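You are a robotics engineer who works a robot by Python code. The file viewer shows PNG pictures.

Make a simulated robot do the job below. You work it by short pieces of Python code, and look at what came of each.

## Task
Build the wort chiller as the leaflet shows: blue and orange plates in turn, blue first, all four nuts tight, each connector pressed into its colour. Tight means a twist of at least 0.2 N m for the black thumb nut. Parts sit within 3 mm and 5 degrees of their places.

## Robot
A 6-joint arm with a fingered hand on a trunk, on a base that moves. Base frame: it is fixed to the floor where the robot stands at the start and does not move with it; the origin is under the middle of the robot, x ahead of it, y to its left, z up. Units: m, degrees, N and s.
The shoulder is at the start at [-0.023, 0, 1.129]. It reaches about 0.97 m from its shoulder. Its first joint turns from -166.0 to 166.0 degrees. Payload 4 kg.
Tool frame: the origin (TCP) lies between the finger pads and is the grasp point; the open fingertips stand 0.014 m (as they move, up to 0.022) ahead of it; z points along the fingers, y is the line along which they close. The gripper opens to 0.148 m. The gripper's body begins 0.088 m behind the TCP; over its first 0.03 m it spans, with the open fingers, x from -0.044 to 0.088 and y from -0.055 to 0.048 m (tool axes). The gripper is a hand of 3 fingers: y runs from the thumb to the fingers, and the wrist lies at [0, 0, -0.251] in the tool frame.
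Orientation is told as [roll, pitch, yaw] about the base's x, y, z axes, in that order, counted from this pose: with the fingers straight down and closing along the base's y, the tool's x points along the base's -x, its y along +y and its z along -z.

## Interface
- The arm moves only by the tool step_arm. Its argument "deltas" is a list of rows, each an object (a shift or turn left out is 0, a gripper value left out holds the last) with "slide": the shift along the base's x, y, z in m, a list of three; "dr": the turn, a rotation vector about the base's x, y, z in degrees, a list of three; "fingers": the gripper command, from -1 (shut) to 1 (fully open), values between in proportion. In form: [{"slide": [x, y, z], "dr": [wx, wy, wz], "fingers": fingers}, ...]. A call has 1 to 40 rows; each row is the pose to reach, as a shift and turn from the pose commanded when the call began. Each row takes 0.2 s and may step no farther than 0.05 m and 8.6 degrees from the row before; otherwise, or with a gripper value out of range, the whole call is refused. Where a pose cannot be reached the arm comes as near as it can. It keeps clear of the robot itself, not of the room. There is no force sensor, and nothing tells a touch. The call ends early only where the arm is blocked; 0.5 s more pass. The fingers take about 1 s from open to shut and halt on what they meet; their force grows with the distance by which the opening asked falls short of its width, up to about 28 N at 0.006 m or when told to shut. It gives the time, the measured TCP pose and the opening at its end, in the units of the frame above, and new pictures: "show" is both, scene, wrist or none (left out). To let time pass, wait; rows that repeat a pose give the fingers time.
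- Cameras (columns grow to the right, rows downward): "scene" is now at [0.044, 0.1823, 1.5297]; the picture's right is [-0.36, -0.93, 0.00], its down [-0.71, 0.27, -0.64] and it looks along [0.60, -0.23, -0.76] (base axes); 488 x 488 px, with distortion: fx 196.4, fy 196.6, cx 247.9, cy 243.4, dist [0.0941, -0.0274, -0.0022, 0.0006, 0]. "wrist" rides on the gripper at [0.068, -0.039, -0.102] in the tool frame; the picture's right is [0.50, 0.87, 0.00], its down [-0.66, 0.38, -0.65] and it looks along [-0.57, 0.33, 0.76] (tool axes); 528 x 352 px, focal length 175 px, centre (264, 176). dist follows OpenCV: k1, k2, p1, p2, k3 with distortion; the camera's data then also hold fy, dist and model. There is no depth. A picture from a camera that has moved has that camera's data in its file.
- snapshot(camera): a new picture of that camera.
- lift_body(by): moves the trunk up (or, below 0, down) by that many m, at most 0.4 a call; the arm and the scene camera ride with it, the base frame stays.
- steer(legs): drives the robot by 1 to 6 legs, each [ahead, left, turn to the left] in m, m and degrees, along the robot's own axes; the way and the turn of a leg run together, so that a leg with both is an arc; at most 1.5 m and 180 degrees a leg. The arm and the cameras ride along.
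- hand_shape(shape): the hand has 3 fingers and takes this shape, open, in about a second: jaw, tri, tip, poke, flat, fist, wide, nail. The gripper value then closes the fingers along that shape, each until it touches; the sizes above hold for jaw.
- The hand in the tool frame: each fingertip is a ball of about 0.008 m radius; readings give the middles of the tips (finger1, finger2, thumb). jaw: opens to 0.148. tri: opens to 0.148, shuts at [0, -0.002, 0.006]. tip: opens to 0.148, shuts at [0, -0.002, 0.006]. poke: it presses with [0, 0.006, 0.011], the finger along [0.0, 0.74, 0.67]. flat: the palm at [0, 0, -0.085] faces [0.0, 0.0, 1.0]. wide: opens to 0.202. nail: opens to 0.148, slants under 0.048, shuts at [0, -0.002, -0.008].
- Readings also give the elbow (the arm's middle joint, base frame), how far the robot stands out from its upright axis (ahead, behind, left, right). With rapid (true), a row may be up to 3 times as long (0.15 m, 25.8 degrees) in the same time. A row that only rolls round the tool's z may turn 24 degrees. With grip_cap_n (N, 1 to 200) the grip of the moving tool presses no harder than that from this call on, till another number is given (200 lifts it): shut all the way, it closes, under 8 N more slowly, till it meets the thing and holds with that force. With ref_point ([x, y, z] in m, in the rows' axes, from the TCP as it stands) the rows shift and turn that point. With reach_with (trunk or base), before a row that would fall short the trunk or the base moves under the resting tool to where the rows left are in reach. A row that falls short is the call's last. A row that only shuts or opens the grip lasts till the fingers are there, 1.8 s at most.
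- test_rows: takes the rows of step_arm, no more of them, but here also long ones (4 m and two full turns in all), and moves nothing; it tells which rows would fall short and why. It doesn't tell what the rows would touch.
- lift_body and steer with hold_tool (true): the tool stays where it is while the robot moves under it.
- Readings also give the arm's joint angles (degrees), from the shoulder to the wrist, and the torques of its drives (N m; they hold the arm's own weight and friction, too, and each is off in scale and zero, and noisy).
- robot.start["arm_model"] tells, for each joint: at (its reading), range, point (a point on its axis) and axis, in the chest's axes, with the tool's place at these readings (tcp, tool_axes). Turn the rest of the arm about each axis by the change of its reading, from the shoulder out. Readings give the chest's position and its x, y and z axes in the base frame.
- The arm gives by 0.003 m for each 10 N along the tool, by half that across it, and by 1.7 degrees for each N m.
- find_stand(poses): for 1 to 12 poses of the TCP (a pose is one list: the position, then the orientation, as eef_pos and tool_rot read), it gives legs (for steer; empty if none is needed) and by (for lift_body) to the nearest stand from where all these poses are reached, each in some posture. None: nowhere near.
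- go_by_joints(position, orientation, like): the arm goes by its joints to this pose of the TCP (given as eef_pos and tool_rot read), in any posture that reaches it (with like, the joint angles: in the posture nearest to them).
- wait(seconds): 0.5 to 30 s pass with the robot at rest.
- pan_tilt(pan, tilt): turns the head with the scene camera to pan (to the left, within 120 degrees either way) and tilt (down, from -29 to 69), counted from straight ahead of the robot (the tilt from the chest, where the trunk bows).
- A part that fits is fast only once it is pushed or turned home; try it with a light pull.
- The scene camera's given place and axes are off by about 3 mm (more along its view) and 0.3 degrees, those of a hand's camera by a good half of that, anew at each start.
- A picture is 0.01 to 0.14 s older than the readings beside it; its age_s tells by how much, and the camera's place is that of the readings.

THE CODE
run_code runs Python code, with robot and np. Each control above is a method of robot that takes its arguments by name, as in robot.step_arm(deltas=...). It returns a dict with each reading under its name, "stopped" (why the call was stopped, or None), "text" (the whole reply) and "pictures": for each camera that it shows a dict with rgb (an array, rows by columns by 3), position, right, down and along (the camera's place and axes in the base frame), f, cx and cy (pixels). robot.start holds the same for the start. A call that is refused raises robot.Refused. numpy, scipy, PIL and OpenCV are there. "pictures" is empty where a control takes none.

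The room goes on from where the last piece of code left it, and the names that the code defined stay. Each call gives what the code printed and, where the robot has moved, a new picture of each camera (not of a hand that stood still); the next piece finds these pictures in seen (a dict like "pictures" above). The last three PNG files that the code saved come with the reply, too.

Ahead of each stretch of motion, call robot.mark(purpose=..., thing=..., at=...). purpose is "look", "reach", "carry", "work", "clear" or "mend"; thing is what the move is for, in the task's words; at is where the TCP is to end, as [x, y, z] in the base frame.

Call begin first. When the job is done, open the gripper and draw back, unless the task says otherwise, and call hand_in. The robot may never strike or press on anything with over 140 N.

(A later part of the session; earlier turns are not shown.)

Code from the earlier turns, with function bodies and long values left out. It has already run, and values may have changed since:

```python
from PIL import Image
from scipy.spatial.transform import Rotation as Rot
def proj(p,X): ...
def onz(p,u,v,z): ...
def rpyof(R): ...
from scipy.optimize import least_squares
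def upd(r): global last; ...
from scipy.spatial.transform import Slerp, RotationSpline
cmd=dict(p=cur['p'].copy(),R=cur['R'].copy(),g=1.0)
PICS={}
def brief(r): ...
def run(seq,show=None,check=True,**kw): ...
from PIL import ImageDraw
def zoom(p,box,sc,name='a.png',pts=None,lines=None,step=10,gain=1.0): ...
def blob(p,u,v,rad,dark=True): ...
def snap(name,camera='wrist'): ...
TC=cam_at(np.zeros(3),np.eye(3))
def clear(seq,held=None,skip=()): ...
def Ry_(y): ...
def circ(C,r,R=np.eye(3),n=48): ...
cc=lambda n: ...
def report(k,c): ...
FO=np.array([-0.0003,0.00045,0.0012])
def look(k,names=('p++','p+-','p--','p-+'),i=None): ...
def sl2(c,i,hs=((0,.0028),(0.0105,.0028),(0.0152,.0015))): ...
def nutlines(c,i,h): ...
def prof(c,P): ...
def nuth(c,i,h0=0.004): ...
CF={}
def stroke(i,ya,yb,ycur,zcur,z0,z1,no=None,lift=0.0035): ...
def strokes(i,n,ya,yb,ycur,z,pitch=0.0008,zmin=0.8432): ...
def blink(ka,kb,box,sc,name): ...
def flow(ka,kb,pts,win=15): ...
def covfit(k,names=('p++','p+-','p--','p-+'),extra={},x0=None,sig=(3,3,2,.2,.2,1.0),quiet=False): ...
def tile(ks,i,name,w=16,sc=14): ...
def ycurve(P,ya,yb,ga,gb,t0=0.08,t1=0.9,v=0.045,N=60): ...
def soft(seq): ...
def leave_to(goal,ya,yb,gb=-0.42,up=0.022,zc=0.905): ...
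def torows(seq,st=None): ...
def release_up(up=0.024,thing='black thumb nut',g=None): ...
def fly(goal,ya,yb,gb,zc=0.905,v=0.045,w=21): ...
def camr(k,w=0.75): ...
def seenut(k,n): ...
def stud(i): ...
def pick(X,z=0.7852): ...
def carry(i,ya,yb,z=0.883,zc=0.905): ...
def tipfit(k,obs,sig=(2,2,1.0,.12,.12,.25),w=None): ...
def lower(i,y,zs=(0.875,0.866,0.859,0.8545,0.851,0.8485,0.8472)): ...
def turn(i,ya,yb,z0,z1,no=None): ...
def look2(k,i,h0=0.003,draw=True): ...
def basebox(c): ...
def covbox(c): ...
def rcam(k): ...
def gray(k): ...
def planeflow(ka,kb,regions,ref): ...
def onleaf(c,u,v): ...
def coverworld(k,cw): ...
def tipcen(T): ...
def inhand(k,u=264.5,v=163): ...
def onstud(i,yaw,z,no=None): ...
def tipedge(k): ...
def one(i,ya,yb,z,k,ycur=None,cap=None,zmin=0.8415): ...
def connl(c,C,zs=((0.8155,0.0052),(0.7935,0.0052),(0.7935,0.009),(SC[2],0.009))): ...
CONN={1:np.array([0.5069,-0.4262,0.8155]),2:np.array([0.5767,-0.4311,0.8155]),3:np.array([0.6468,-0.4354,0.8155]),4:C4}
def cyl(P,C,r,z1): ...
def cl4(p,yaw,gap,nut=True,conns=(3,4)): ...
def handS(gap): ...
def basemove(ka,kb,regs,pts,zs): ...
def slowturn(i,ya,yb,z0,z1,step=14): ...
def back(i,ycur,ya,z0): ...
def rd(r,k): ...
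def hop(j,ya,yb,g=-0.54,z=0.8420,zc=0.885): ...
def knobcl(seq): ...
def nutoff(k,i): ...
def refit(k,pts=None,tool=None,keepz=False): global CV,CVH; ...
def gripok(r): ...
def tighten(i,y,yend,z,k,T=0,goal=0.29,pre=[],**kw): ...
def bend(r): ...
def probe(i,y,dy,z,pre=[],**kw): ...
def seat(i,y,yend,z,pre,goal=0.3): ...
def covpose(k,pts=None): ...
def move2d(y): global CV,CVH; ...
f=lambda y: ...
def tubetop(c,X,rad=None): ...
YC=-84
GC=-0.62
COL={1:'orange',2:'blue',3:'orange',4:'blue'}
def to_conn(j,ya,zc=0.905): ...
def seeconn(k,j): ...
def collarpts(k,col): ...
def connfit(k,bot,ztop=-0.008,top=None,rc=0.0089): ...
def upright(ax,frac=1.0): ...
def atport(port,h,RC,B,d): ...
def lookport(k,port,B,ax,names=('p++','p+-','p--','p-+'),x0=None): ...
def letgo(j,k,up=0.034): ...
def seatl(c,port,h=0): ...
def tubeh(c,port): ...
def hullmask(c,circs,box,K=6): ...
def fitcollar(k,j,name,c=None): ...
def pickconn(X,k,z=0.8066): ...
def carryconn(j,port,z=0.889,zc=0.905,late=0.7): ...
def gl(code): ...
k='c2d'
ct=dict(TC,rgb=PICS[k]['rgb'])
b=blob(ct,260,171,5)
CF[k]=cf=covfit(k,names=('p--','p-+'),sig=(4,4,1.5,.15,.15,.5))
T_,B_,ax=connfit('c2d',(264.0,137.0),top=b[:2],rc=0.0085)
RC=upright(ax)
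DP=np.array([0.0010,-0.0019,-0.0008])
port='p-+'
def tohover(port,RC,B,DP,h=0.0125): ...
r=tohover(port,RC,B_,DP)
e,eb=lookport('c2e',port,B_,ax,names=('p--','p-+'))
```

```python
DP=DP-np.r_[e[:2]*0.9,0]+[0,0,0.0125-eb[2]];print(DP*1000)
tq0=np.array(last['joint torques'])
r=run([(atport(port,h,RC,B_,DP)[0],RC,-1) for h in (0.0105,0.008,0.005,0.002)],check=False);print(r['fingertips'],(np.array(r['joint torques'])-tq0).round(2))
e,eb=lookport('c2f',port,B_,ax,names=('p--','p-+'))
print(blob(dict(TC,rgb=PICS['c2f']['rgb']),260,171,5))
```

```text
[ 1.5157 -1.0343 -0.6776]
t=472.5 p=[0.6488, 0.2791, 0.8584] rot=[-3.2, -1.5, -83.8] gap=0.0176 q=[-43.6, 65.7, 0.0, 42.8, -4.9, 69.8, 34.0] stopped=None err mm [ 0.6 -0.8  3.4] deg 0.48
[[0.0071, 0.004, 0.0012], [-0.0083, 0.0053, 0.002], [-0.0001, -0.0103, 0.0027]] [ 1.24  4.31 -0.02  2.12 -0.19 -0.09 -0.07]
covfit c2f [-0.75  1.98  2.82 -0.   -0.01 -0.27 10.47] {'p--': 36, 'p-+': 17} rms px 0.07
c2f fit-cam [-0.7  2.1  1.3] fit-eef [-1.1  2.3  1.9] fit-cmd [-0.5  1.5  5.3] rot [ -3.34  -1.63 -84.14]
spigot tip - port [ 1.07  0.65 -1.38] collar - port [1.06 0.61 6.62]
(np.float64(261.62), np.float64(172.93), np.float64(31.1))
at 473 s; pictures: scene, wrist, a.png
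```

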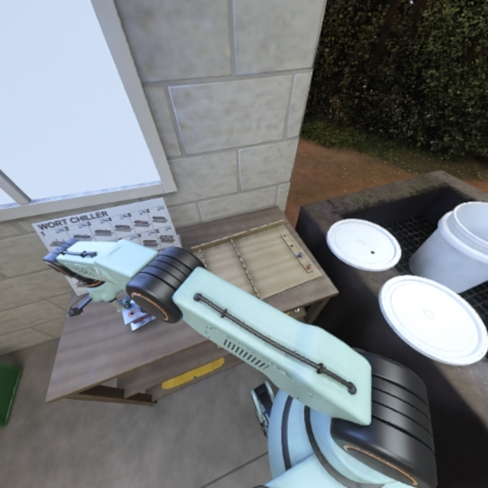

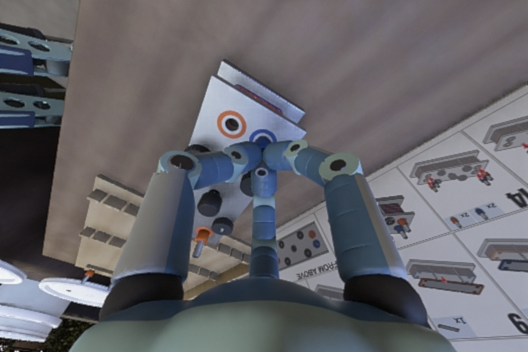

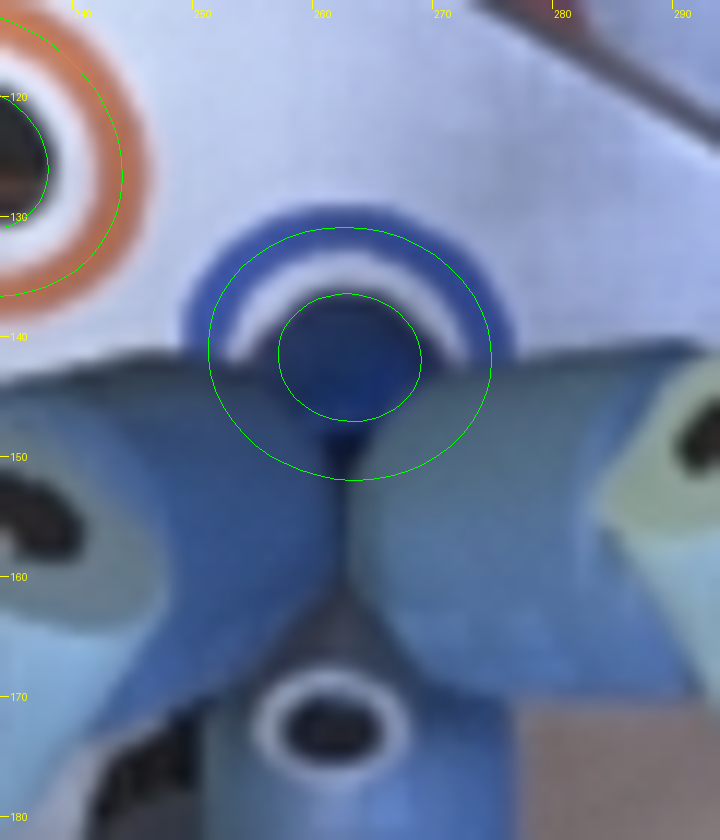

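```python
cf=CF['c2f'];bb=blob(dict(TC,rgb=PICS['c2f']['rgb']),261.5,173,5)
Pt=cf['tR'].T@(cc(port)-cf['tp']);print('port in tool',(Pt*1000).round(2))
for zt in(-0.008,-0.009,-0.010):
    T=onz(TC,*bb[:2],zt);Tw=cf['tp']+cf['tR']@T;print(zt,(T*1000).round(2),'top-port world',((Tw-cc(port))*1000).round(2),'line at grip',((T+(Pt-T)*(0.002-zt)/(Pt[2]-zt))*1000).round(2))
print('tips',tipcen(PICS['c2f']['tips'])*1000,'grip-port world',((cf['tp']+cf['tR']@np.r_[tipcen(PICS['c2f']['tips']),0.002]-cc(port))*1000).round(2))
for k in('c1d','c1e','c1f','c1g','c1h'):
    if k in CF:
        c_=CF[k];print(k,PICS[k]['tips'],'port in tool',((c_['tR'].T@(cc('p++')-c_['tp']))*1000).round(2),blob(dict(TC,rgb=PICS[k]['rgb']),265,173.3,5))
ims=[]
for k in ['c1d','c1e','c1f','c2e','c2f']:
    im=Image.fromarray(np.clip((PICS[k]['rgb']/255.)**0.6*255,0,255).astype(np.uint8)).crop((248,124,280,184)).resize((32*10,60*10),Image.LANCZOS)
    ImageDraw.Draw(im).text((3,3),k,fill=(255,255,0));ims.append(im)
Wm=Image.new('RGB',(320*5,600))
for i,im in enumerate(ims):Wm.paste(im,(i*320,0))
Wm.save('a.png')
```

```text
port in tool [-0.24 -0.41 33.68]
-0.008 [-1.6  -0.63 -8.  ] top-port world [ 2.22  0.05 41.65] line at grip [-1.27 -0.57  2.  ]
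-0.009 [-0.87 -1.03 -9.  ] top-port world [ 1.8   0.77 42.65] line at grip [-0.71 -0.87  2.  ]
-0.01 [ -0.14  -1.42 -10.  ] top-port world [ 1.39  1.49 43.65] line at grip [-0.17 -1.14  2.  ]
tips [-1.0644 -0.8518] grip-port world [ 1.39  0.22 31.67]
c1d [[0.009, 0.0049, 0.0051], [-0.0089, 0.0042, 0.0061], [0.0006, -0.0093, 0.0048]] port in tool [ 2.72 -1.38 40.25] (np.float64(265.81), np.float64(173.62), np.float64(34.2))
c1e [[0.0078, 0.0052, 0.0044], [-0.0089, 0.0042, 0.0061], [0.0006, -0.0093, 0.0048]] port in tool [ 1.38 -1.06 29.73] (np.float64(265.96), np.float64(174.01), np.float64(31.2))
c1f [[0.0078, 0.0052, 0.0044], [-0.0089, 0.0042, 0.0061], [0.0006, -0.0093, 0.0048]] port in tool [ 2.06 -0.92 27.  ] (np.float64(265.88), np.float64(174.53), np.float64(31.8))
c1g [[0.0078, 0.0052, 0.0044], [-0.0089, 0.0046, 0.006], [-0.0011, -0.008, 0.0057]] port in tool [ 2.03 -0.97 26.61] (np.float64(265.92), np.float64(174.98), np.float64(30.6))
c1h [[0.0088, 0.0044, 0.0043], [-0.0089, 0.0046, 0.006], [-0.0011, -0.008, 0.0057]] port in tool [ 1.76 -0.7  27.64] (np.float64(265.73), np.float64(174.72), np.float64(32.2))
at 473 s; pictures: a.png
```

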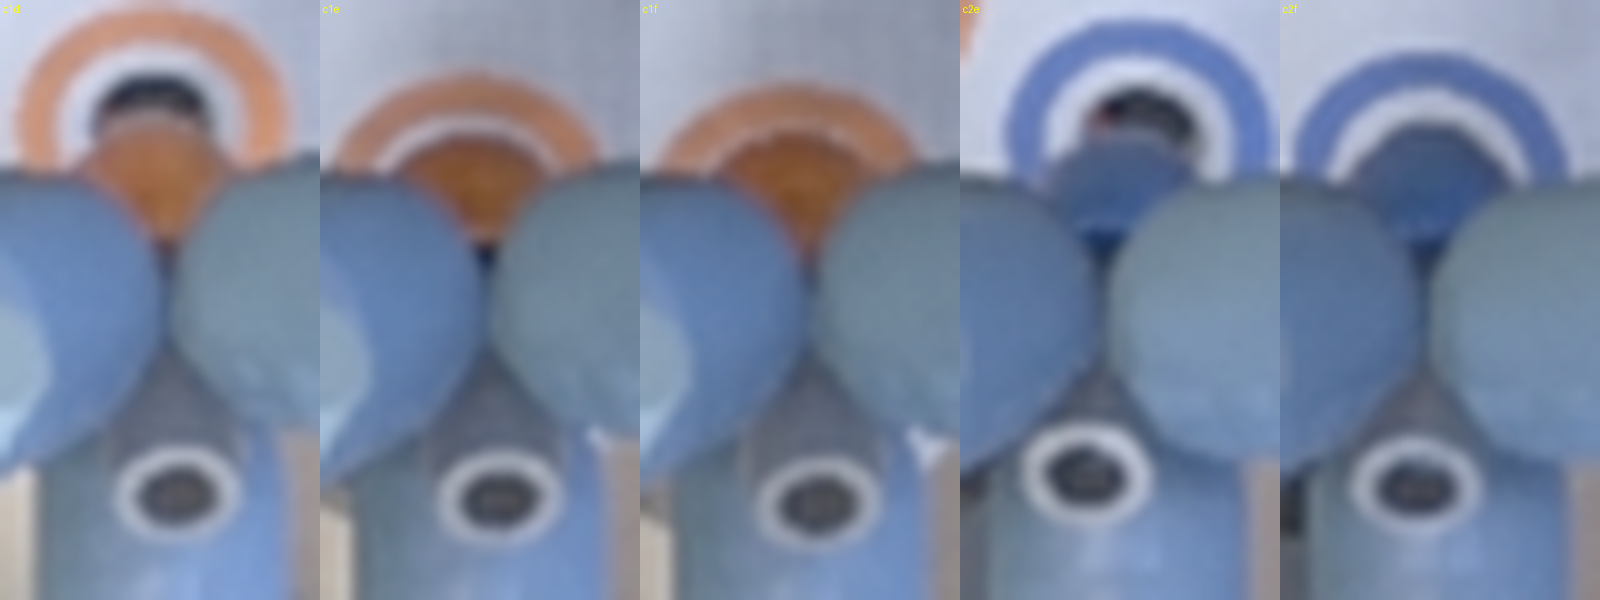

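```python
DP=DP+np.array([-0.0013,-0.0002,0])
robot.mark(purpose='work',thing='blue connector',at=[float(x) for x in atport(port,0,RC,B_,DP)[0]])
r=run([(atport(port,h,RC,B_,DP)[0],RC,-1) for h in (0.001,-0.001,-0.0035)],check=False);print(r['fingertips'],(np.array(r['joint torques'])-tq0).round(2))
def state(k,port,names):
    e,eb=lookport(k,port,B_,ax,names=names)
    cf=CF[k];bb=blob(dict(TC,rgb=PICS[k]['rgb']),*BT[:2],5);Pt=cf['tR'].T@(cc(port)-cf['tp'])
    T=onz(TC,*bb[:2],-0.0088)
    print('top px',np.round(bb,1),'port in tool',(Pt*1000).round(2),'top-port',((cf['tp']+cf['tR']@T-cc(port))*1000).round(2),'grip-port',((cf['tp']+cf['tR']@np.r_[tipcen(PICS[k]['tips']),np.mean(PICS[k]['tips'],0)[2]]-cc(port))*1000).round(2));return bb
BT=bb
BT=state('c2g',port,('p--','p-+'))
```

```text
t=473.6 p=[0.649, 0.2807, 0.8545] rot=[-3.2, -1.5, -83.8] gap=0.0182 q=[-43.6, 66.1, 0.0, 42.8, -4.9, 69.4, 34.1] stopped=None err mm [2.1 1.  5. ] deg 0.48
[[0.0071, 0.004, 0.0012], [-0.0083, 0.0053, 0.002], [0.0, -0.0099, 0.0025]] [ 1.31  6.05  0.08  3.36 -0.19 -0.29 -0.03]
covfit c2g [-0.84  1.6   2.23  0.01  0.01 -0.09 10.43] {'p--': 35, 'p-+': 13} rms px 0.08
c2g fit-cam [-0.9  2.2  0.2] fit-eef [-1.8  0.8  0.7] fit-cmd [0.2 1.8 5.8] rot [ -3.34  -1.65 -83.97]
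spigot tip - port [ 0.52  0.74 -6.42] collar - port [0.51 0.71 1.58]
top px [261.5 173.4  35.2] port in tool [-0.54 -0.17 28.63] top-port [ 1.52  0.38 37.41] grip-port [ 1.09  0.38 26.71]
at 474 s; pictures: scene, wrist, a.png
```

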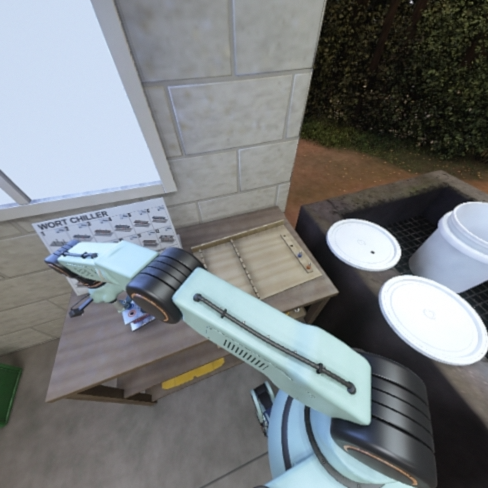

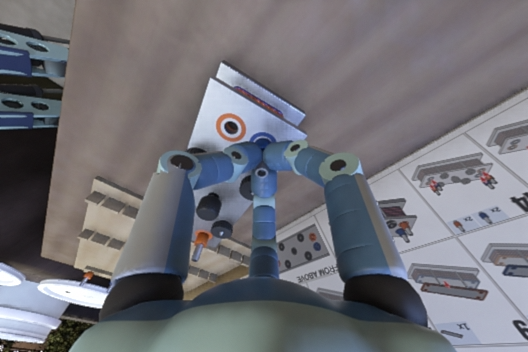

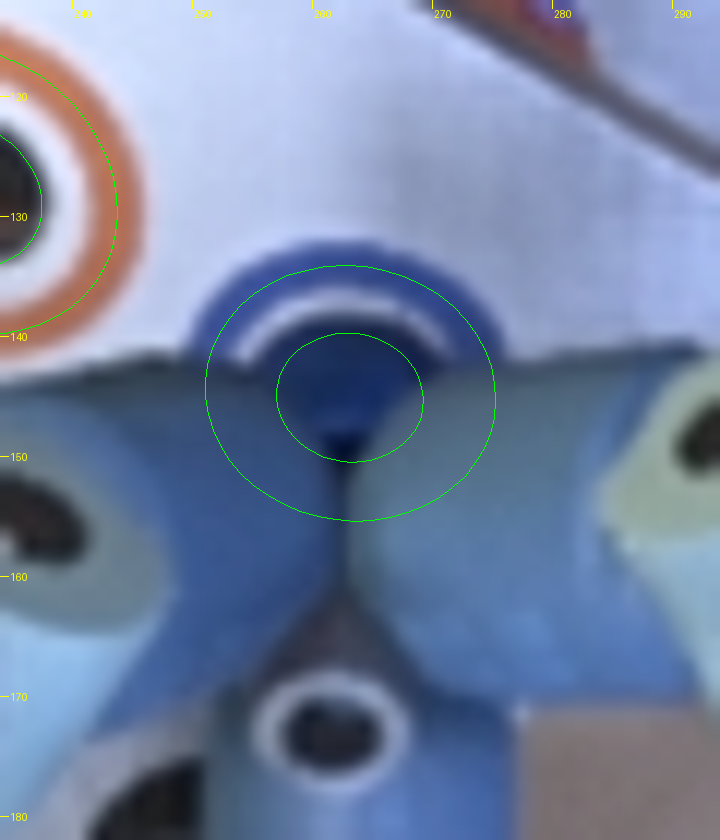

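```python
r=run([(atport(port,h,RC,B_,DP)[0],RC,-1) for h in (-0.006,-0.0085,-0.011)],check=False);print(r['fingertips'],(np.array(r['joint torques'])-tq0).round(2))
BT=state('c2h',port,('p--','p-+'))
ims=[]
for k in ['c1e','c1f','c1g','c2g','c2h']:
    im=Image.fromarray(np.clip((PICS[k]['rgb']/255.)**0.6*255,0,255).astype(np.uint8)).crop((248,124,280,184)).resize((32*10,60*10),Image.LANCZOS)
    ImageDraw.Draw(im).text((3,3),k,fill=(255,255,0));ims.append(im)
Wm=Image.new('RGB',(320*5,600))
for i,im in enumerate(ims):Wm.paste(im,(i*320,0))
Wm.save('a.png')
```

```text
t=474.5 p=[0.6486, 0.2798, 0.8517] rot=[-3.1, -1.4, -83.8] gap=0.0188 q=[-43.7, 66.2, 0.0, 43.2, -5.0, 68.8, 34.2] stopped=None err mm [1.7 0.1 9.7] deg 0.62
[[0.0066, 0.0038, 0.0012], [-0.0077, 0.0049, 0.0008], [-0.0006, -0.0108, 0.0028]] [ 0.8  11.66 -0.02  5.69  0.07 -0.55 -0.03]
covfit c2h [-1.21  0.94  1.78 -0.01  0.02  0.39 10.29] {'p--': 30, 'p-+': 8} rms px 0.06
c2h fit-cam [-1.3  1.3 -2. ] fit-eef [-2.   0.7 -1.2] fit-cmd [-0.3  0.8  8.5] rot [ -3.24  -1.59 -83.52]
spigot tip - port [  0.    -0.23 -11.15] collar - port [-0.02 -0.27 -3.15]
top px [260.5 174.8  33.9] port in tool [ 0.25  0.2  23.85] top-port [ 1.11 -2.16 32.73] grip-port [-0.39 -0.68 22.34]
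at 475 s; pictures: scene, wrist, a.png
```

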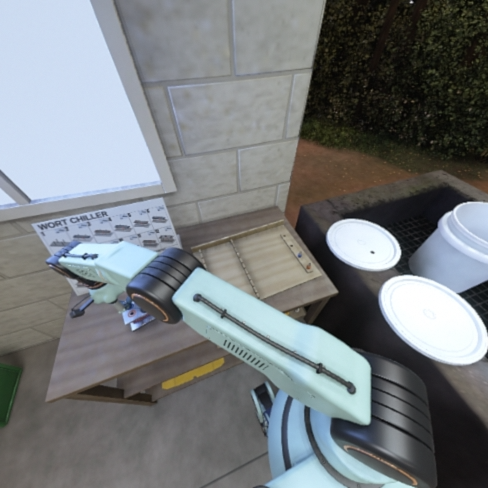

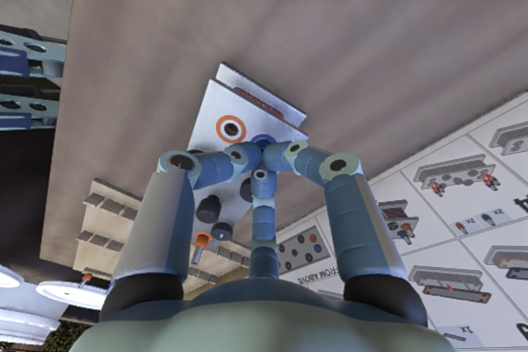

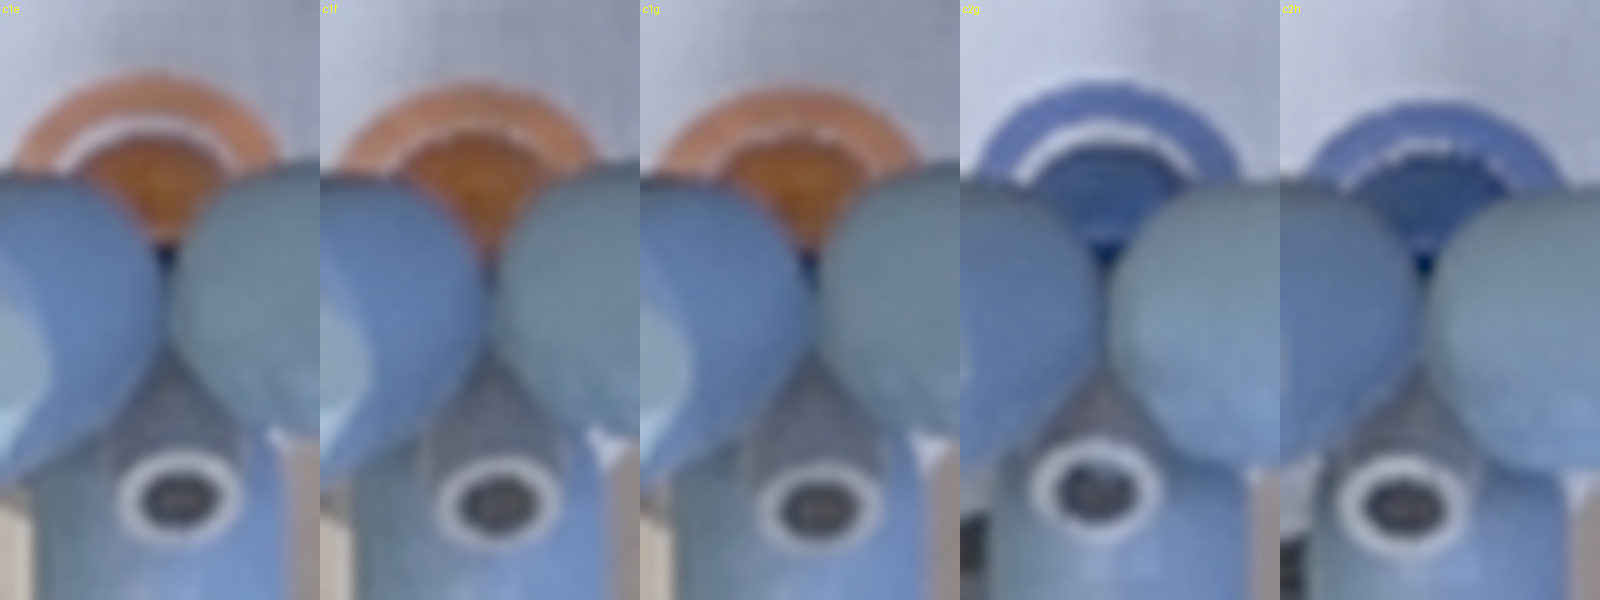

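```python
def easego(j,k,port,h=-0.0015,up=0.034):
    p0=atport(port,h,RC,B_,DP)[0];R=cmd['R'];pm=(p0+cmd['p'])/2
    robot.mark(purpose='clear',thing=COL[j]+' connector',at=[float(x) for x in p0+[0,0,up]])
    sl=Slerp([0,1],Rot.from_matrix([R,Ry_(YC)]))
    r=run([(pm,R,-1),(p0,R,-1),(p0,R,-0.68)]+[(p0+[0,0,up*t],sl(t).as_matrix(),-0.68) for t in(0.25,0.65,1)],check=False);snap(k);return r
r=easego(4,'c2i',port)
CF['c2i']=cf=covfit('c2i',names=('p--',),sig=(4,4,1.5,.15,.15,.15));report('c2i',cf)
print(tubeh(cf,port))
zoom(cf,(214,95,304,185),10,'a.png',lines=seatl(cf,port))
```

```text
t=476.6 p=[0.6475, 0.2774, 0.8855] rot=[-0.1, 0.2, -83.7] gap=0.0227 q=[-44.0, 58.7, 0.0, 52.5, -5.5, 63.4, 34.9] stopped=None err mm [ 0.6 -2.3  0. ] deg 0.37
covfit c2i [-0.86  2.08  0.97 -0.    0.   -0.   10.41] {'p--': 36} rms px 0.03
c2i fit-cam [-0.5  2.  -0.1] fit-eef [-1.3  3.3  1.5] fit-cmd [-0.7  1.   1.5] rot [ -0.03   0.15 -83.89]
[-0.19 -0.13 36.82]
at 477 s; pictures: scene, wrist, a.png
```

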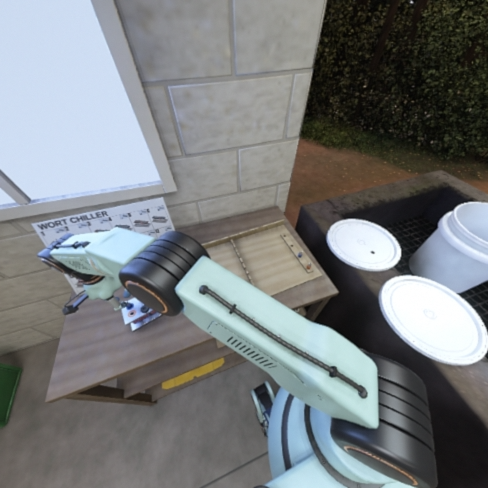

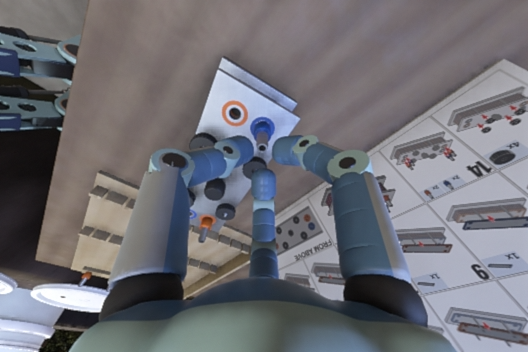

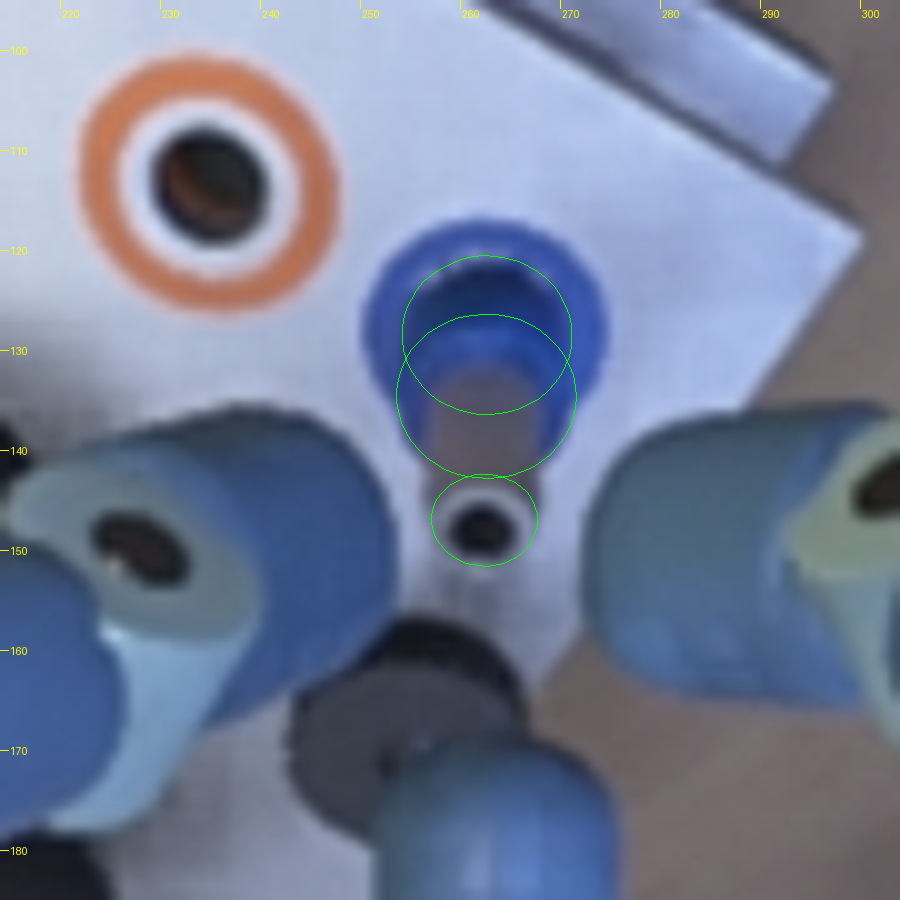

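```python
print(CONN,COL,GC)
seq=to_conn(2,YC,zc=0.915)
```

```text
{1: array([ 0.5068, -0.4268,  0.815 ]), 2: array([ 0.577 , -0.4315,  0.815 ]), 3: array([ 0.6472, -0.4361,  0.815 ]), 4: array([ 0.7175, -0.4406,  0.815 ])} {1: 'orange', 2: 'blue', 3: 'orange', 4: 'blue'} -0.62
19 [ 26.6  42.1  94.8   5.6  36.7 -42. ] stud:37 stud:43 stud:47 stud:48 stud:63 stack:74 stack:93 racks:96 racks:95 racks:93 racks:90 racks:89 racks:102 table:108 conn:79 conn:44 conn:22 conn:13 conn:10
[(0.257, 0.892), (0.215, 0.898), (0.173, 0.901), (0.131, 0.903), (0.088, 0.904), (0.046, 0.904), (0.003, 0.904), (-0.039, 0.903), (-0.082, 0.902), (-0.124, 0.9), (-0.167, 0.897), (-0.209, 0.894), (-0.251, 0.89), (-0.293, 0.885), (-0.335, 0.878), (-0.377, 0.868), (-0.416, 0.853), (-0.427, 0.844), (-0.431, 0.841)]
at 477 s; pictures: none, as the robot has not moved
```

```python
r=run(seq);X=seeconn('c3a',2)
```

```text
t=480.8 p=[0.576, -0.4317, 0.8402] rot=[-0.2, 0.3, -83.7] gap=0.0287 q=[26.8, 42.3, 0.0, 94.5, 5.8, 36.9, -42.7] stopped=None err mm [-0.7 -0.6 -1. ] deg 0.47
conn 2 (np.float64(266.08), np.float64(147.51), np.float64(26.6)) [ 0.5782 -0.4311  0.815 ] was [ 0.577  -0.4315  0.815 ]
at 481 s; pictures: scene, wrist, a.png
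```

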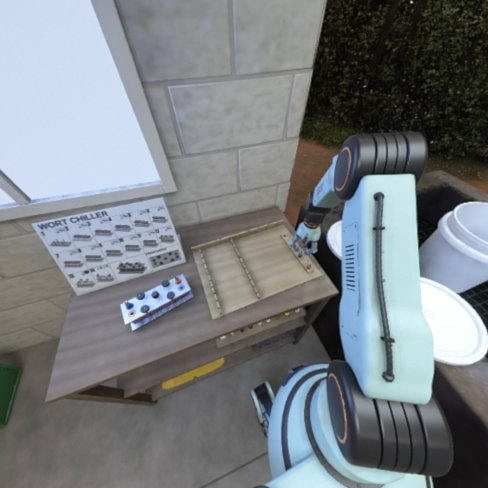

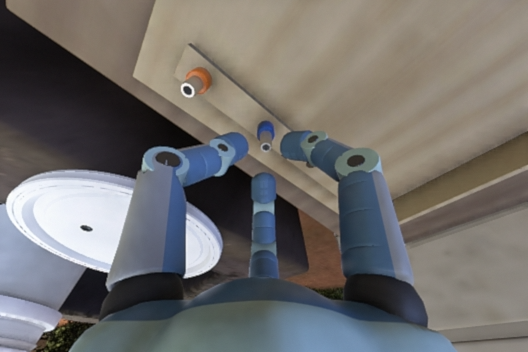

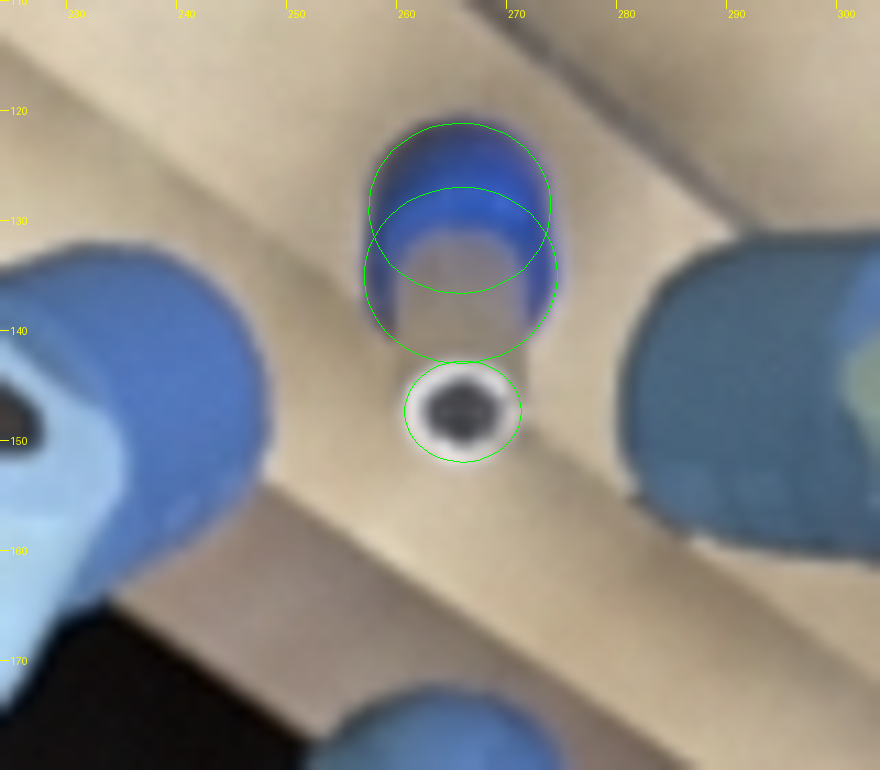

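```python
def pickconn(X,k,z=0.8066,off=(0,0.0009)):
    p0=cmd['p'].copy();R=cmd['R'];pg=np.r_[X[:2],z]-R@np.array([off[0],off[1],0])+FO
    seq=[(np.r_[(p0+(pg-p0)*min(1,2*t))[:2],(p0+(pg-p0)*t)[2]],R,g) for t,g in((0.28,-0.63),(0.6,-0.66),(0.86,-0.7),(1,-0.74))]+[(pg,R,-0.76),(pg,R,-1.0)]
    r=run(seq,grip_cap_n=16);print(r['fingertips'],(tipcen(r['fingertips'])*1000).round(1),r['joint torques']);snap(k);zoom(camr(k),(224,125,304,195),10,'a.png',gain=1.4);return r
r=pickconn(X,'c3b')
```

```text
t=483.3 p=[0.5787, -0.431, 0.8076] rot=[-0.1, 0.2, -83.7] gap=0.007 q=[26.5, 46.2, 0.0, 93.5, 6.2, 34.0, -42.8] stopped=None err mm [ 1.7 -0.3 -0.2] deg 0.37
[[0.0074, 0.0039, 0.0052], [-0.0091, 0.0047, 0.0043], [0.0001, -0.0097, 0.0048]] [-1.1 -0.3] [0.31, -20.6, -0.6, -4.48, 0.08, 0.21, -0.09]
at 483 s; pictures: scene, wrist, a.png
```

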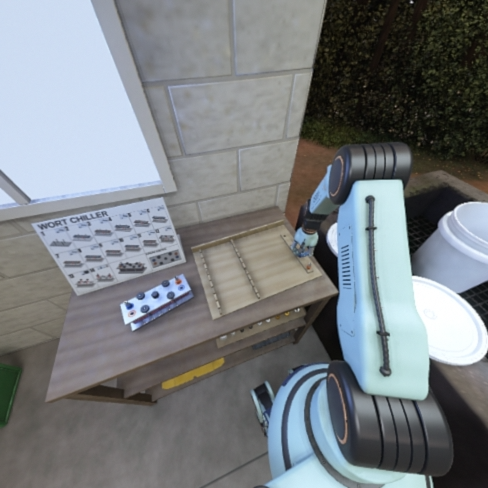

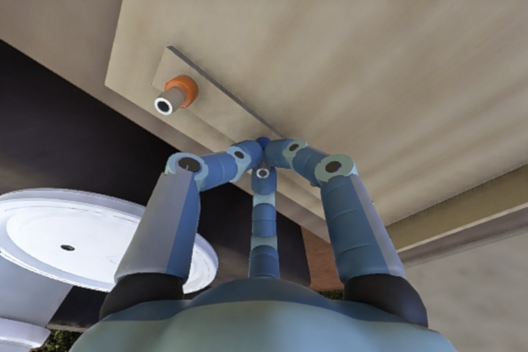

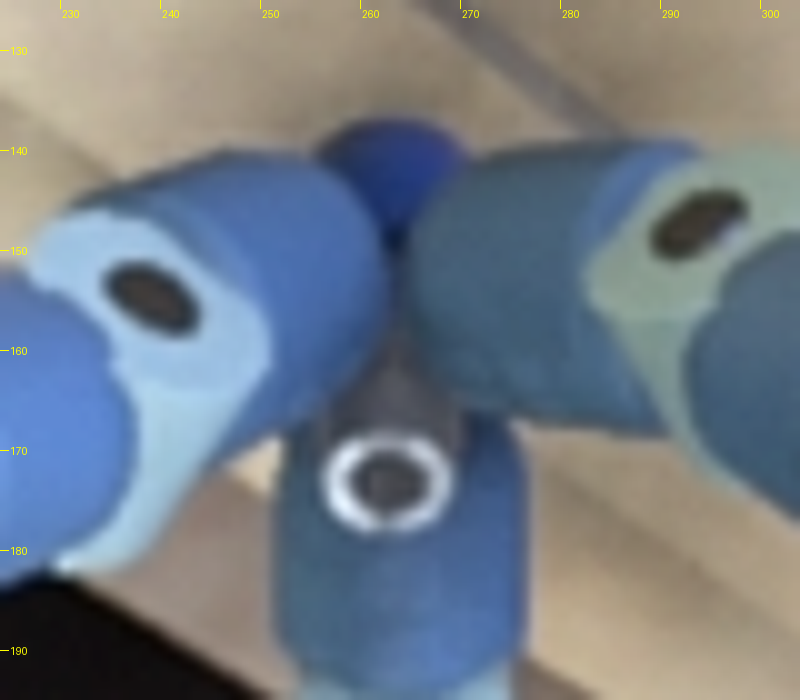

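```python
port='p+-'
seq=carryconn(2,port)
print([(round(float(p[1]),3),round(float(p[2]),3)) for p,R,g in seq])
print(clear(seq,held=np.array([[0,0,0.031,0.0055],[0,0,0.02,0.008]]),skip=('conn',)))
```

```text
18 [-30.7  41.   86.9  -5.3  45.8  23. ] [(0.606, -0.165, 0.899), (0.611, -0.124, 0.901), (0.616, -0.082, 0.901), (0.62, -0.041, 0.901), (0.625, -0.0, 0.899), (0.629, 0.041, 0.897), (0.634, 0.082, 0.892), (0.635, 0.096, 0.89), (0.636, 0.1, 0.889)]
[(-0.431, 0.812), (-0.431, 0.82), (-0.431, 0.833), (-0.407, 0.859), (-0.369, 0.873), (-0.328, 0.882), (-0.288, 0.889), (-0.247, 0.893), (-0.206, 0.897), (-0.165, 0.899), (-0.124, 0.901), (-0.082, 0.901), (-0.041, 0.901), (-0.0, 0.899), (0.041, 0.897), (0.082, 0.892), (0.096, 0.89), (0.1, 0.889)]
table:14 table:21 table:35 table:60 table:75 table:84 table:90 table:95 racks:77 racks:71 racks:72 racks:73 racks:72 racks:72 stack:60 stack:37 stack:34 stack:34
at 483 s; pictures: none, as the robot has not moved
```

```python
r=run(seq);print(r['fingertips'],(tipcen(r['fingertips'])*1000).round(1),r['joint torques'])
k='c3c';snap(k)
ct=dict(TC,rgb=PICS[k]['rgb']);BT=blob(ct,262.8,173.2,5);print(BT)
CF[k]=cf=covfit(k,names=('p+-',),sig=(4,4,1.5,.15,.15,.15));report(k,cf)
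zoom(cf,(238,110,294,184),13,'a.png',gain=1.3,lines=[proj(cf,circ(cc(port),r_)) for r_ in(0.0056,0.0105)])
```

```text
t=487.4 p=[0.6346, 0.1001, 0.8877] rot=[-0.2, 0.2, -83.7] gap=0.0072 q=[-30.6, 41.1, 0.0, 87.0, -5.0, 45.7, 22.5] stopped=None err mm [-1.1 -0.1 -1.3] deg 0.41
[[0.0083, 0.0049, 0.0048], [-0.0091, 0.0047, 0.0043], [0.0002, -0.0094, 0.0055]] [-0.3  0.4] [-1.85, -21.52, -0.61, -5.32, 0.18, -0.02, -0.11]
(np.float64(264.08), np.float64(174.1), np.float64(31.2))
covfit c3c [-0.27  0.56  0.88 -0.    0.    0.   10.43] {'p+-': 31} rms px 0.06
c3c fit-cam [-0.4  1.3  1.2] fit-eef [0.3 0.2 1.3] fit-cmd [-0.8  0.1  0. ] rot [ -0.08   0.15 -83.87]
at 487 s; pictures: scene, wrist, a.png
```

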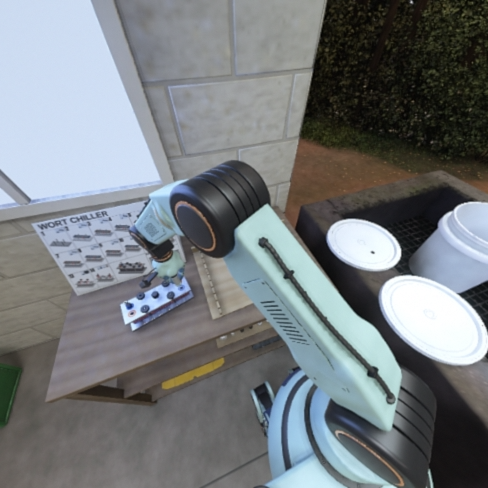

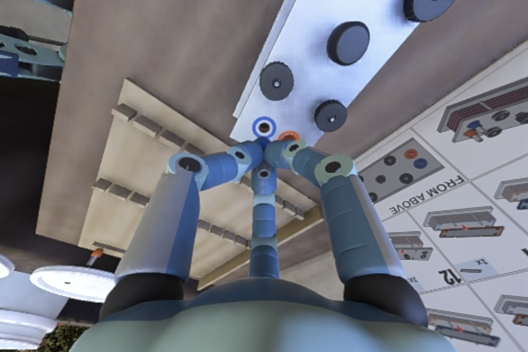

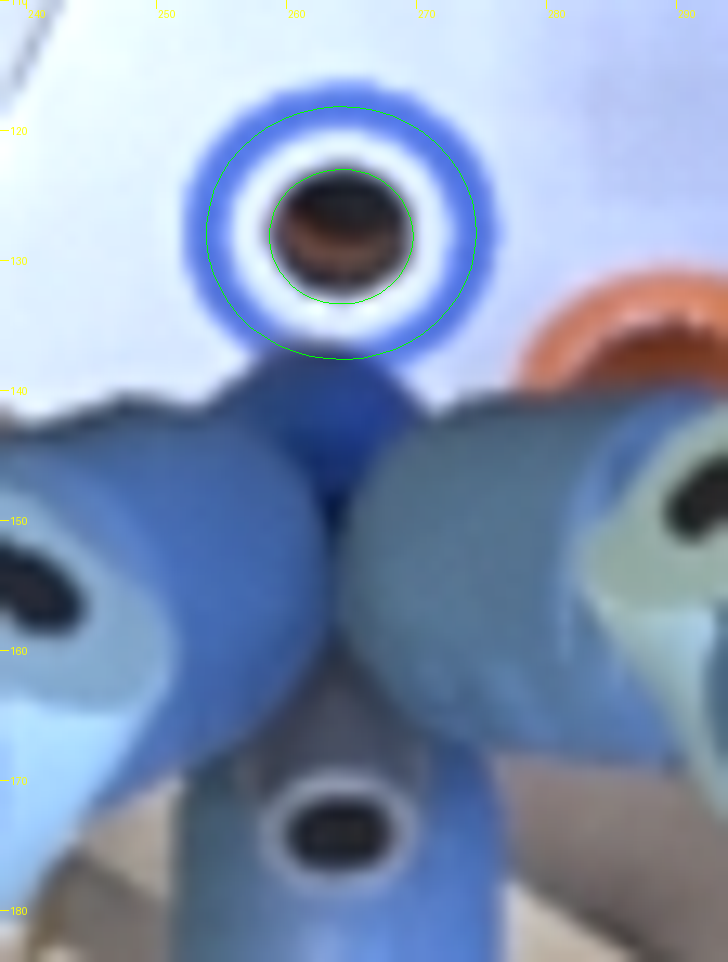

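```python
def spig(u,v,z=0.035,r=0.0052):
    def f(y):
        uv=proj(TC,circ(np.r_[y/1000,z],r,n=180));j=np.argmin(uv[:,1]);return [proj(TC,np.r_[y/1000,z])[0][0]-u,uv[j,1]-v]
    return least_squares(f,[0,0.]).x
print('c1',spig(263.7,135.4),'c2',spig(264.3,137.0),'c3',spig(262.0,136.0))
T_,B_,ax=connfit('c3c',(262.5,136.4),top=BT[:2],rc=0.0089)
zoom(ct,(246,128,282,150),26,'a.png',gain=1.2,lines=[proj(ct,circ(B_,0.0081)),proj(ct,circ(B_+ax*0.008,0.0052))])
```

```text
c1 [ 0.4204 -0.1999] c2 [-0.6483  1.0325] c3 [-0.8354 -1.2272]
top [264.1 174.1] [-1.67  1.43 -8.  ] bottom [-0.44 -0.87 27.  ] lean [ 2.  -3.7] at grip [-1.2   0.56  5.26] tips [-0.35  0.35]
at 487 s; pictures: a.png
```

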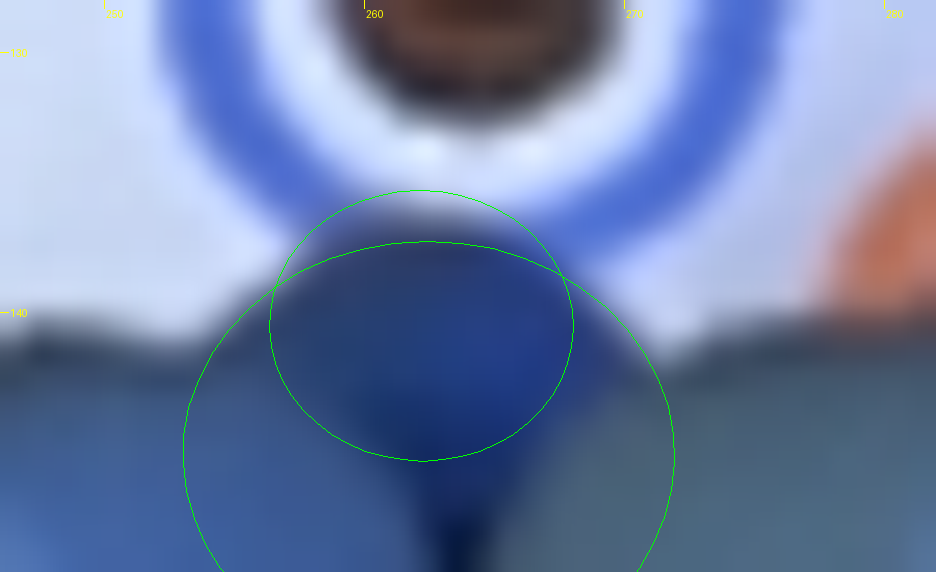

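```python
T_,B_,ax=connfit('c3c',(262.25,136.3),ztop=-0.0086,top=BT[:2],rc=0.0089)
RC=upright(ax);print(rpyof(RC))
DP=np.array([0.0003,-0.0001,0.0])
r=tohover(port,RC,B_,DP);print(r['fingertips'],r['joint torques'])
e,eb=lookport('c3d',port,B_,ax,names=('p+-',))
print(blob(dict(TC,rgb=PICS['c3d']['rgb']),*BT[:2],5))
```

```text
top [264.1 174.1] [-1.23  1.18 -8.6 ] bottom [-0.19 -1.25 26.4 ] lean [ 1.7 -4. ] at grip [-0.82  0.22  5.26] tips [-0.35  0.35]
[  3.9645  -1.6888 -84.0585]
t=488.6 p=[0.6348, 0.0999, 0.8636] rot=[3.4, -1.5, -83.9] gap=0.0071 q=[-31.8, 42.1, 0.0, 90.2, -10.4, 39.1, 28.0] stopped=None err mm [-0.5 -1.1 -2. ] deg 0.61
[[0.0083, 0.0049, 0.0048], [-0.0091, 0.0047, 0.0043], [0.0002, -0.0094, 0.0055]] [-2.2, -20.97, -0.76, -5.75, 0.02, -0.06, -0.06]
covfit c3d [-0.63  0.77  0.37 -0.    0.    0.   10.47] {'p+-': 17} rms px 0.06
c3d fit-cam [-0.9  1.3 -0.4] fit-eef [-0.2  1.1  1.7] fit-cmd [-0.8 -0.  -0.3] rot [  3.65  -1.55 -83.99]
spigot tip - port [-0.65 -0.06  4.23] collar - port [-0.6  -0.07 12.23]
(np.float64(264.1), np.float64(174.38), np.float64(32.0))
at 489 s; pictures: scene, wrist, a.png
```

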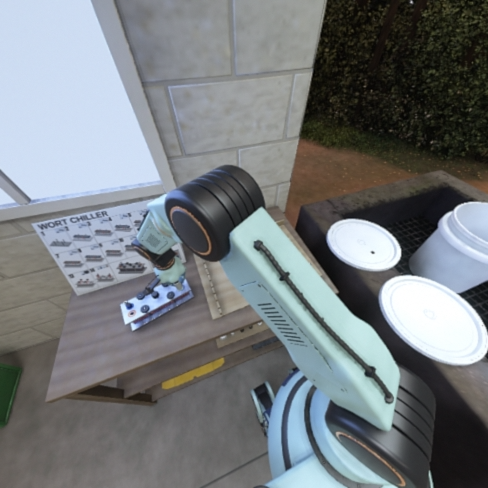

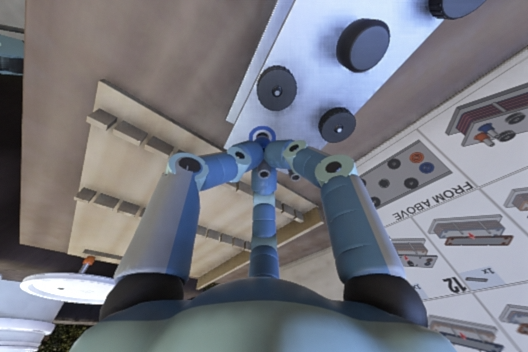

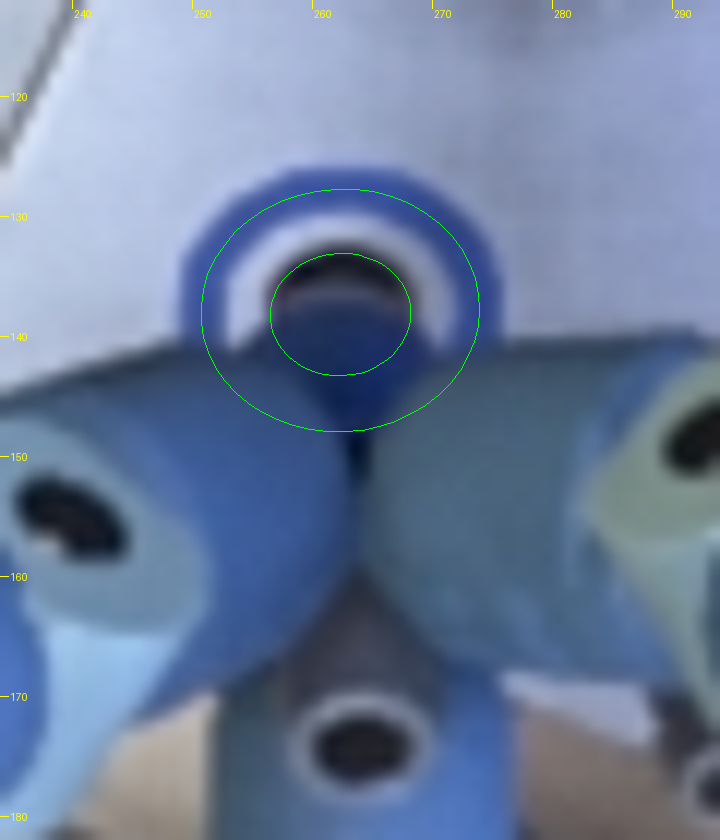

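```python
DP=DP-np.r_[e[:2]*0.6,0]+[0,0,0.0125-eb[2]];print(DP*1000)
tq0=np.array(last['joint torques'])
r=run([(atport(port,h,RC,B_,DP)[0],RC,-1) for h in (0.0105,0.008,0.005,0.002,-0.001)],check=False);print(r['fingertips'],(np.array(r['joint torques'])-tq0).round(2))
BT=state('c3e',port,('p+-',))
```

```text
[ 0.6894 -0.0662  0.2688]
t=490.0 p=[0.6368, 0.1007, 0.8558] rot=[3.8, -1.4, -83.7] gap=0.0084 q=[-31.6, 43.0, 0.0, 90.0, -10.6, 38.0, 28.1] stopped=None err mm [ 1.1 -0.3  3.4] deg 0.49
[[0.0083, 0.0049, 0.0048], [-0.0089, 0.0061, 0.0041], [-0.0002, -0.0094, 0.004]] [ 1.4   6.03  0.25  4.08 -0.02  0.42 -0.05]
covfit c3e [ 0.23 -0.51  0.52  0.   -0.    0.   10.48] {'p+-': 15} rms px 0.1
c3e fit-cam [-0.2  0.1 -1.5] fit-eef [-0.1 -0.7 -0.2] fit-cmd [ 1.  -1.   3.2] rot [  3.87  -1.48 -83.89]
spigot tip - port [ 1.58 -0.94 -5.5 ] collar - port [ 1.6  -0.96  2.5 ]
top px [265.4 175.8  30.8] port in tool [ 1.   -2.9  28.76] top-port [ 3.24 -1.69 37.92] grip-port [ 1.88 -0.81 24.67]
at 490 s; pictures: scene, wrist, a.png
```

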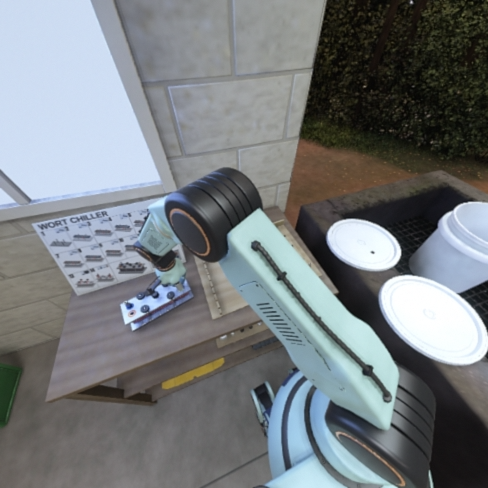

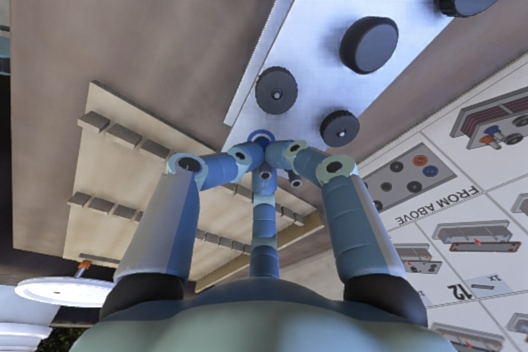

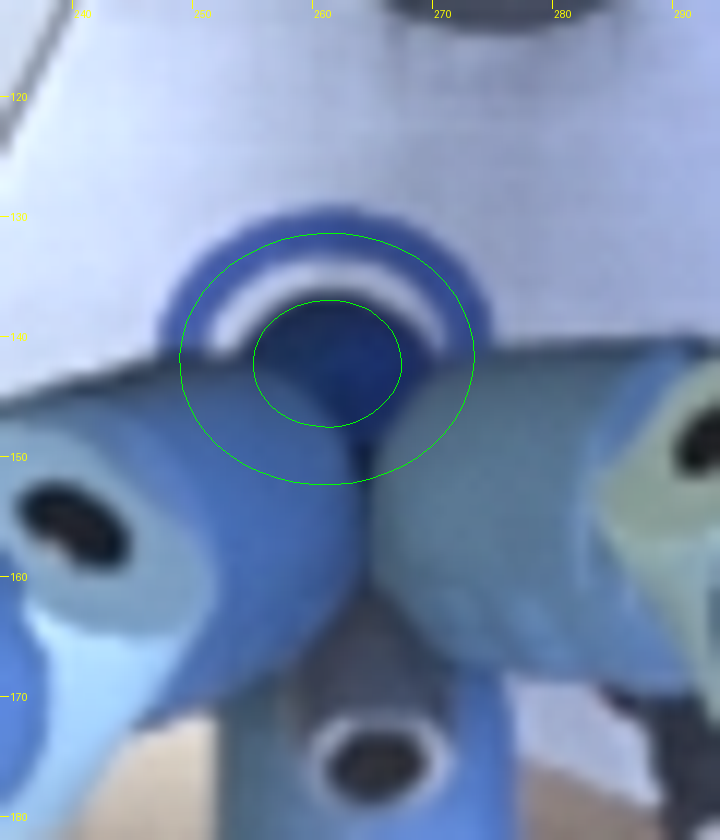

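```python
DP=DP+np.array([-0.0014,0.0003,0])
robot.mark(purpose='work',thing='blue connector',at=[float(x) for x in atport(port,0,RC,B_,DP)[0]])
r=run([(atport(port,h,RC,B_,DP)[0],RC,-1) for h in (-0.002,-0.004,-0.0065,-0.009,-0.011)],check=False);print(r['fingertips'],(np.array(r['joint torques'])-tq0).round(2))
BT=state('c3f',port,('p+-',))
def strip(ks,box=(246,124,282,184),sc=9):
    w,h=(box[2]-box[0])*sc,(box[3]-box[1])*sc;Wm=Image.new('RGB',(w*len(ks),h))
    for i,k in enumerate(ks):
        im=Image.fromarray(np.clip((PICS[k]['rgb']/255.)**0.6*255,0,255).astype(np.uint8)).crop(box).resize((w,h),Image.LANCZOS)
        ImageDraw.Draw(im).text((3,3),k,fill=(255,255,0));Wm.paste(im,(i*w,0))
    Wm.save('a.png')
strip(['c2g','c2h','c3e','c3f'])
```

```text
t=491.0 p=[0.6362, 0.1019, 0.8529] rot=[4.1, -1.4, -83.9] gap=0.0094 q=[-31.7, 43.4, 0.0, 90.3, -11.1, 37.1, 28.8] stopped=None err mm [ 1.9  0.6 10.5] deg 0.36
[[0.0083, 0.0049, 0.0048], [-0.01, 0.0055, 0.0055], [-0.0002, -0.0094, 0.004]] [ 0.33 13.17  0.01  6.75  0.35  0.36  0.  ]
Traceback (most recent call last):
  File "code192", line 5, in state
    e,eb=lookport(k,port,B_,ax,names=names)
         ~~~~~~~~^^^^^^^^^^^^^^^^^^^^^^^^^^
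  File "code171", line 18, in lookport
    snap(k);cf=CF[k]=covfit(k,names=names,sig=(4,4,1.5,.15,.15,.5),x0=x0);report(k,cf)
                     ~~~~~~^^^^^^^^^^^^^^^^^^^^^^^^^^^^^^^^^^^^^^^^^^^^^^
  File "code96", line 15, in covfit
    r=least_squares(f,x,loss='soft_l1');x=r.x
  File "code96", line 14, in f
    return np.r_[np.concatenate(o),x[:6]/np.array(sig),(x[6]-RR_[0])/RR_[1]]
                 ~~~~~~~~~~~~~~^^^
ValueError: need at least one array to concatenate
at 491 s; pictures: scene, wrist
```

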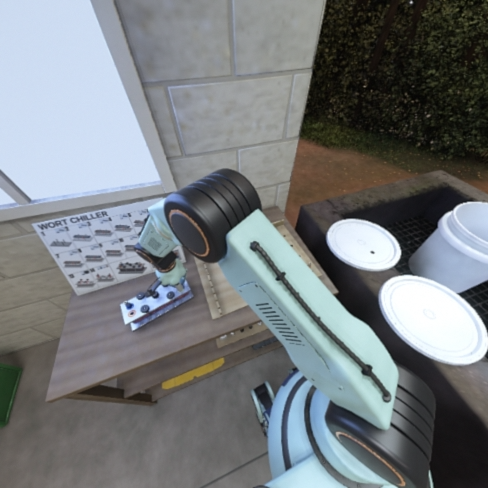

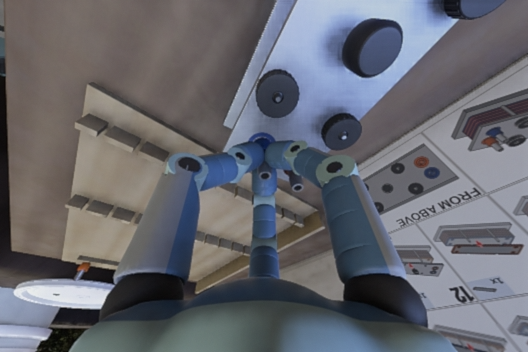

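```python
def strip(ks,box=(246,124,282,184),sc=9):
    w,h=(box[2]-box[0])*sc,(box[3]-box[1])*sc;Wm=Image.new('RGB',(w*len(ks),h))
    for i,k in enumerate(ks):
        im=Image.fromarray(np.clip((PICS[k]['rgb']/255.)**0.6*255,0,255).astype(np.uint8)).crop(box).resize((w,h),Image.LANCZOS)
        ImageDraw.Draw(im).text((3,3),k,fill=(255,255,0));Wm.paste(im,(i*w,0))
    Wm.save('a.png')
strip(['c2g','c2h','c3e','c3f'])
```

```text
at 491 s; pictures: a.png
```

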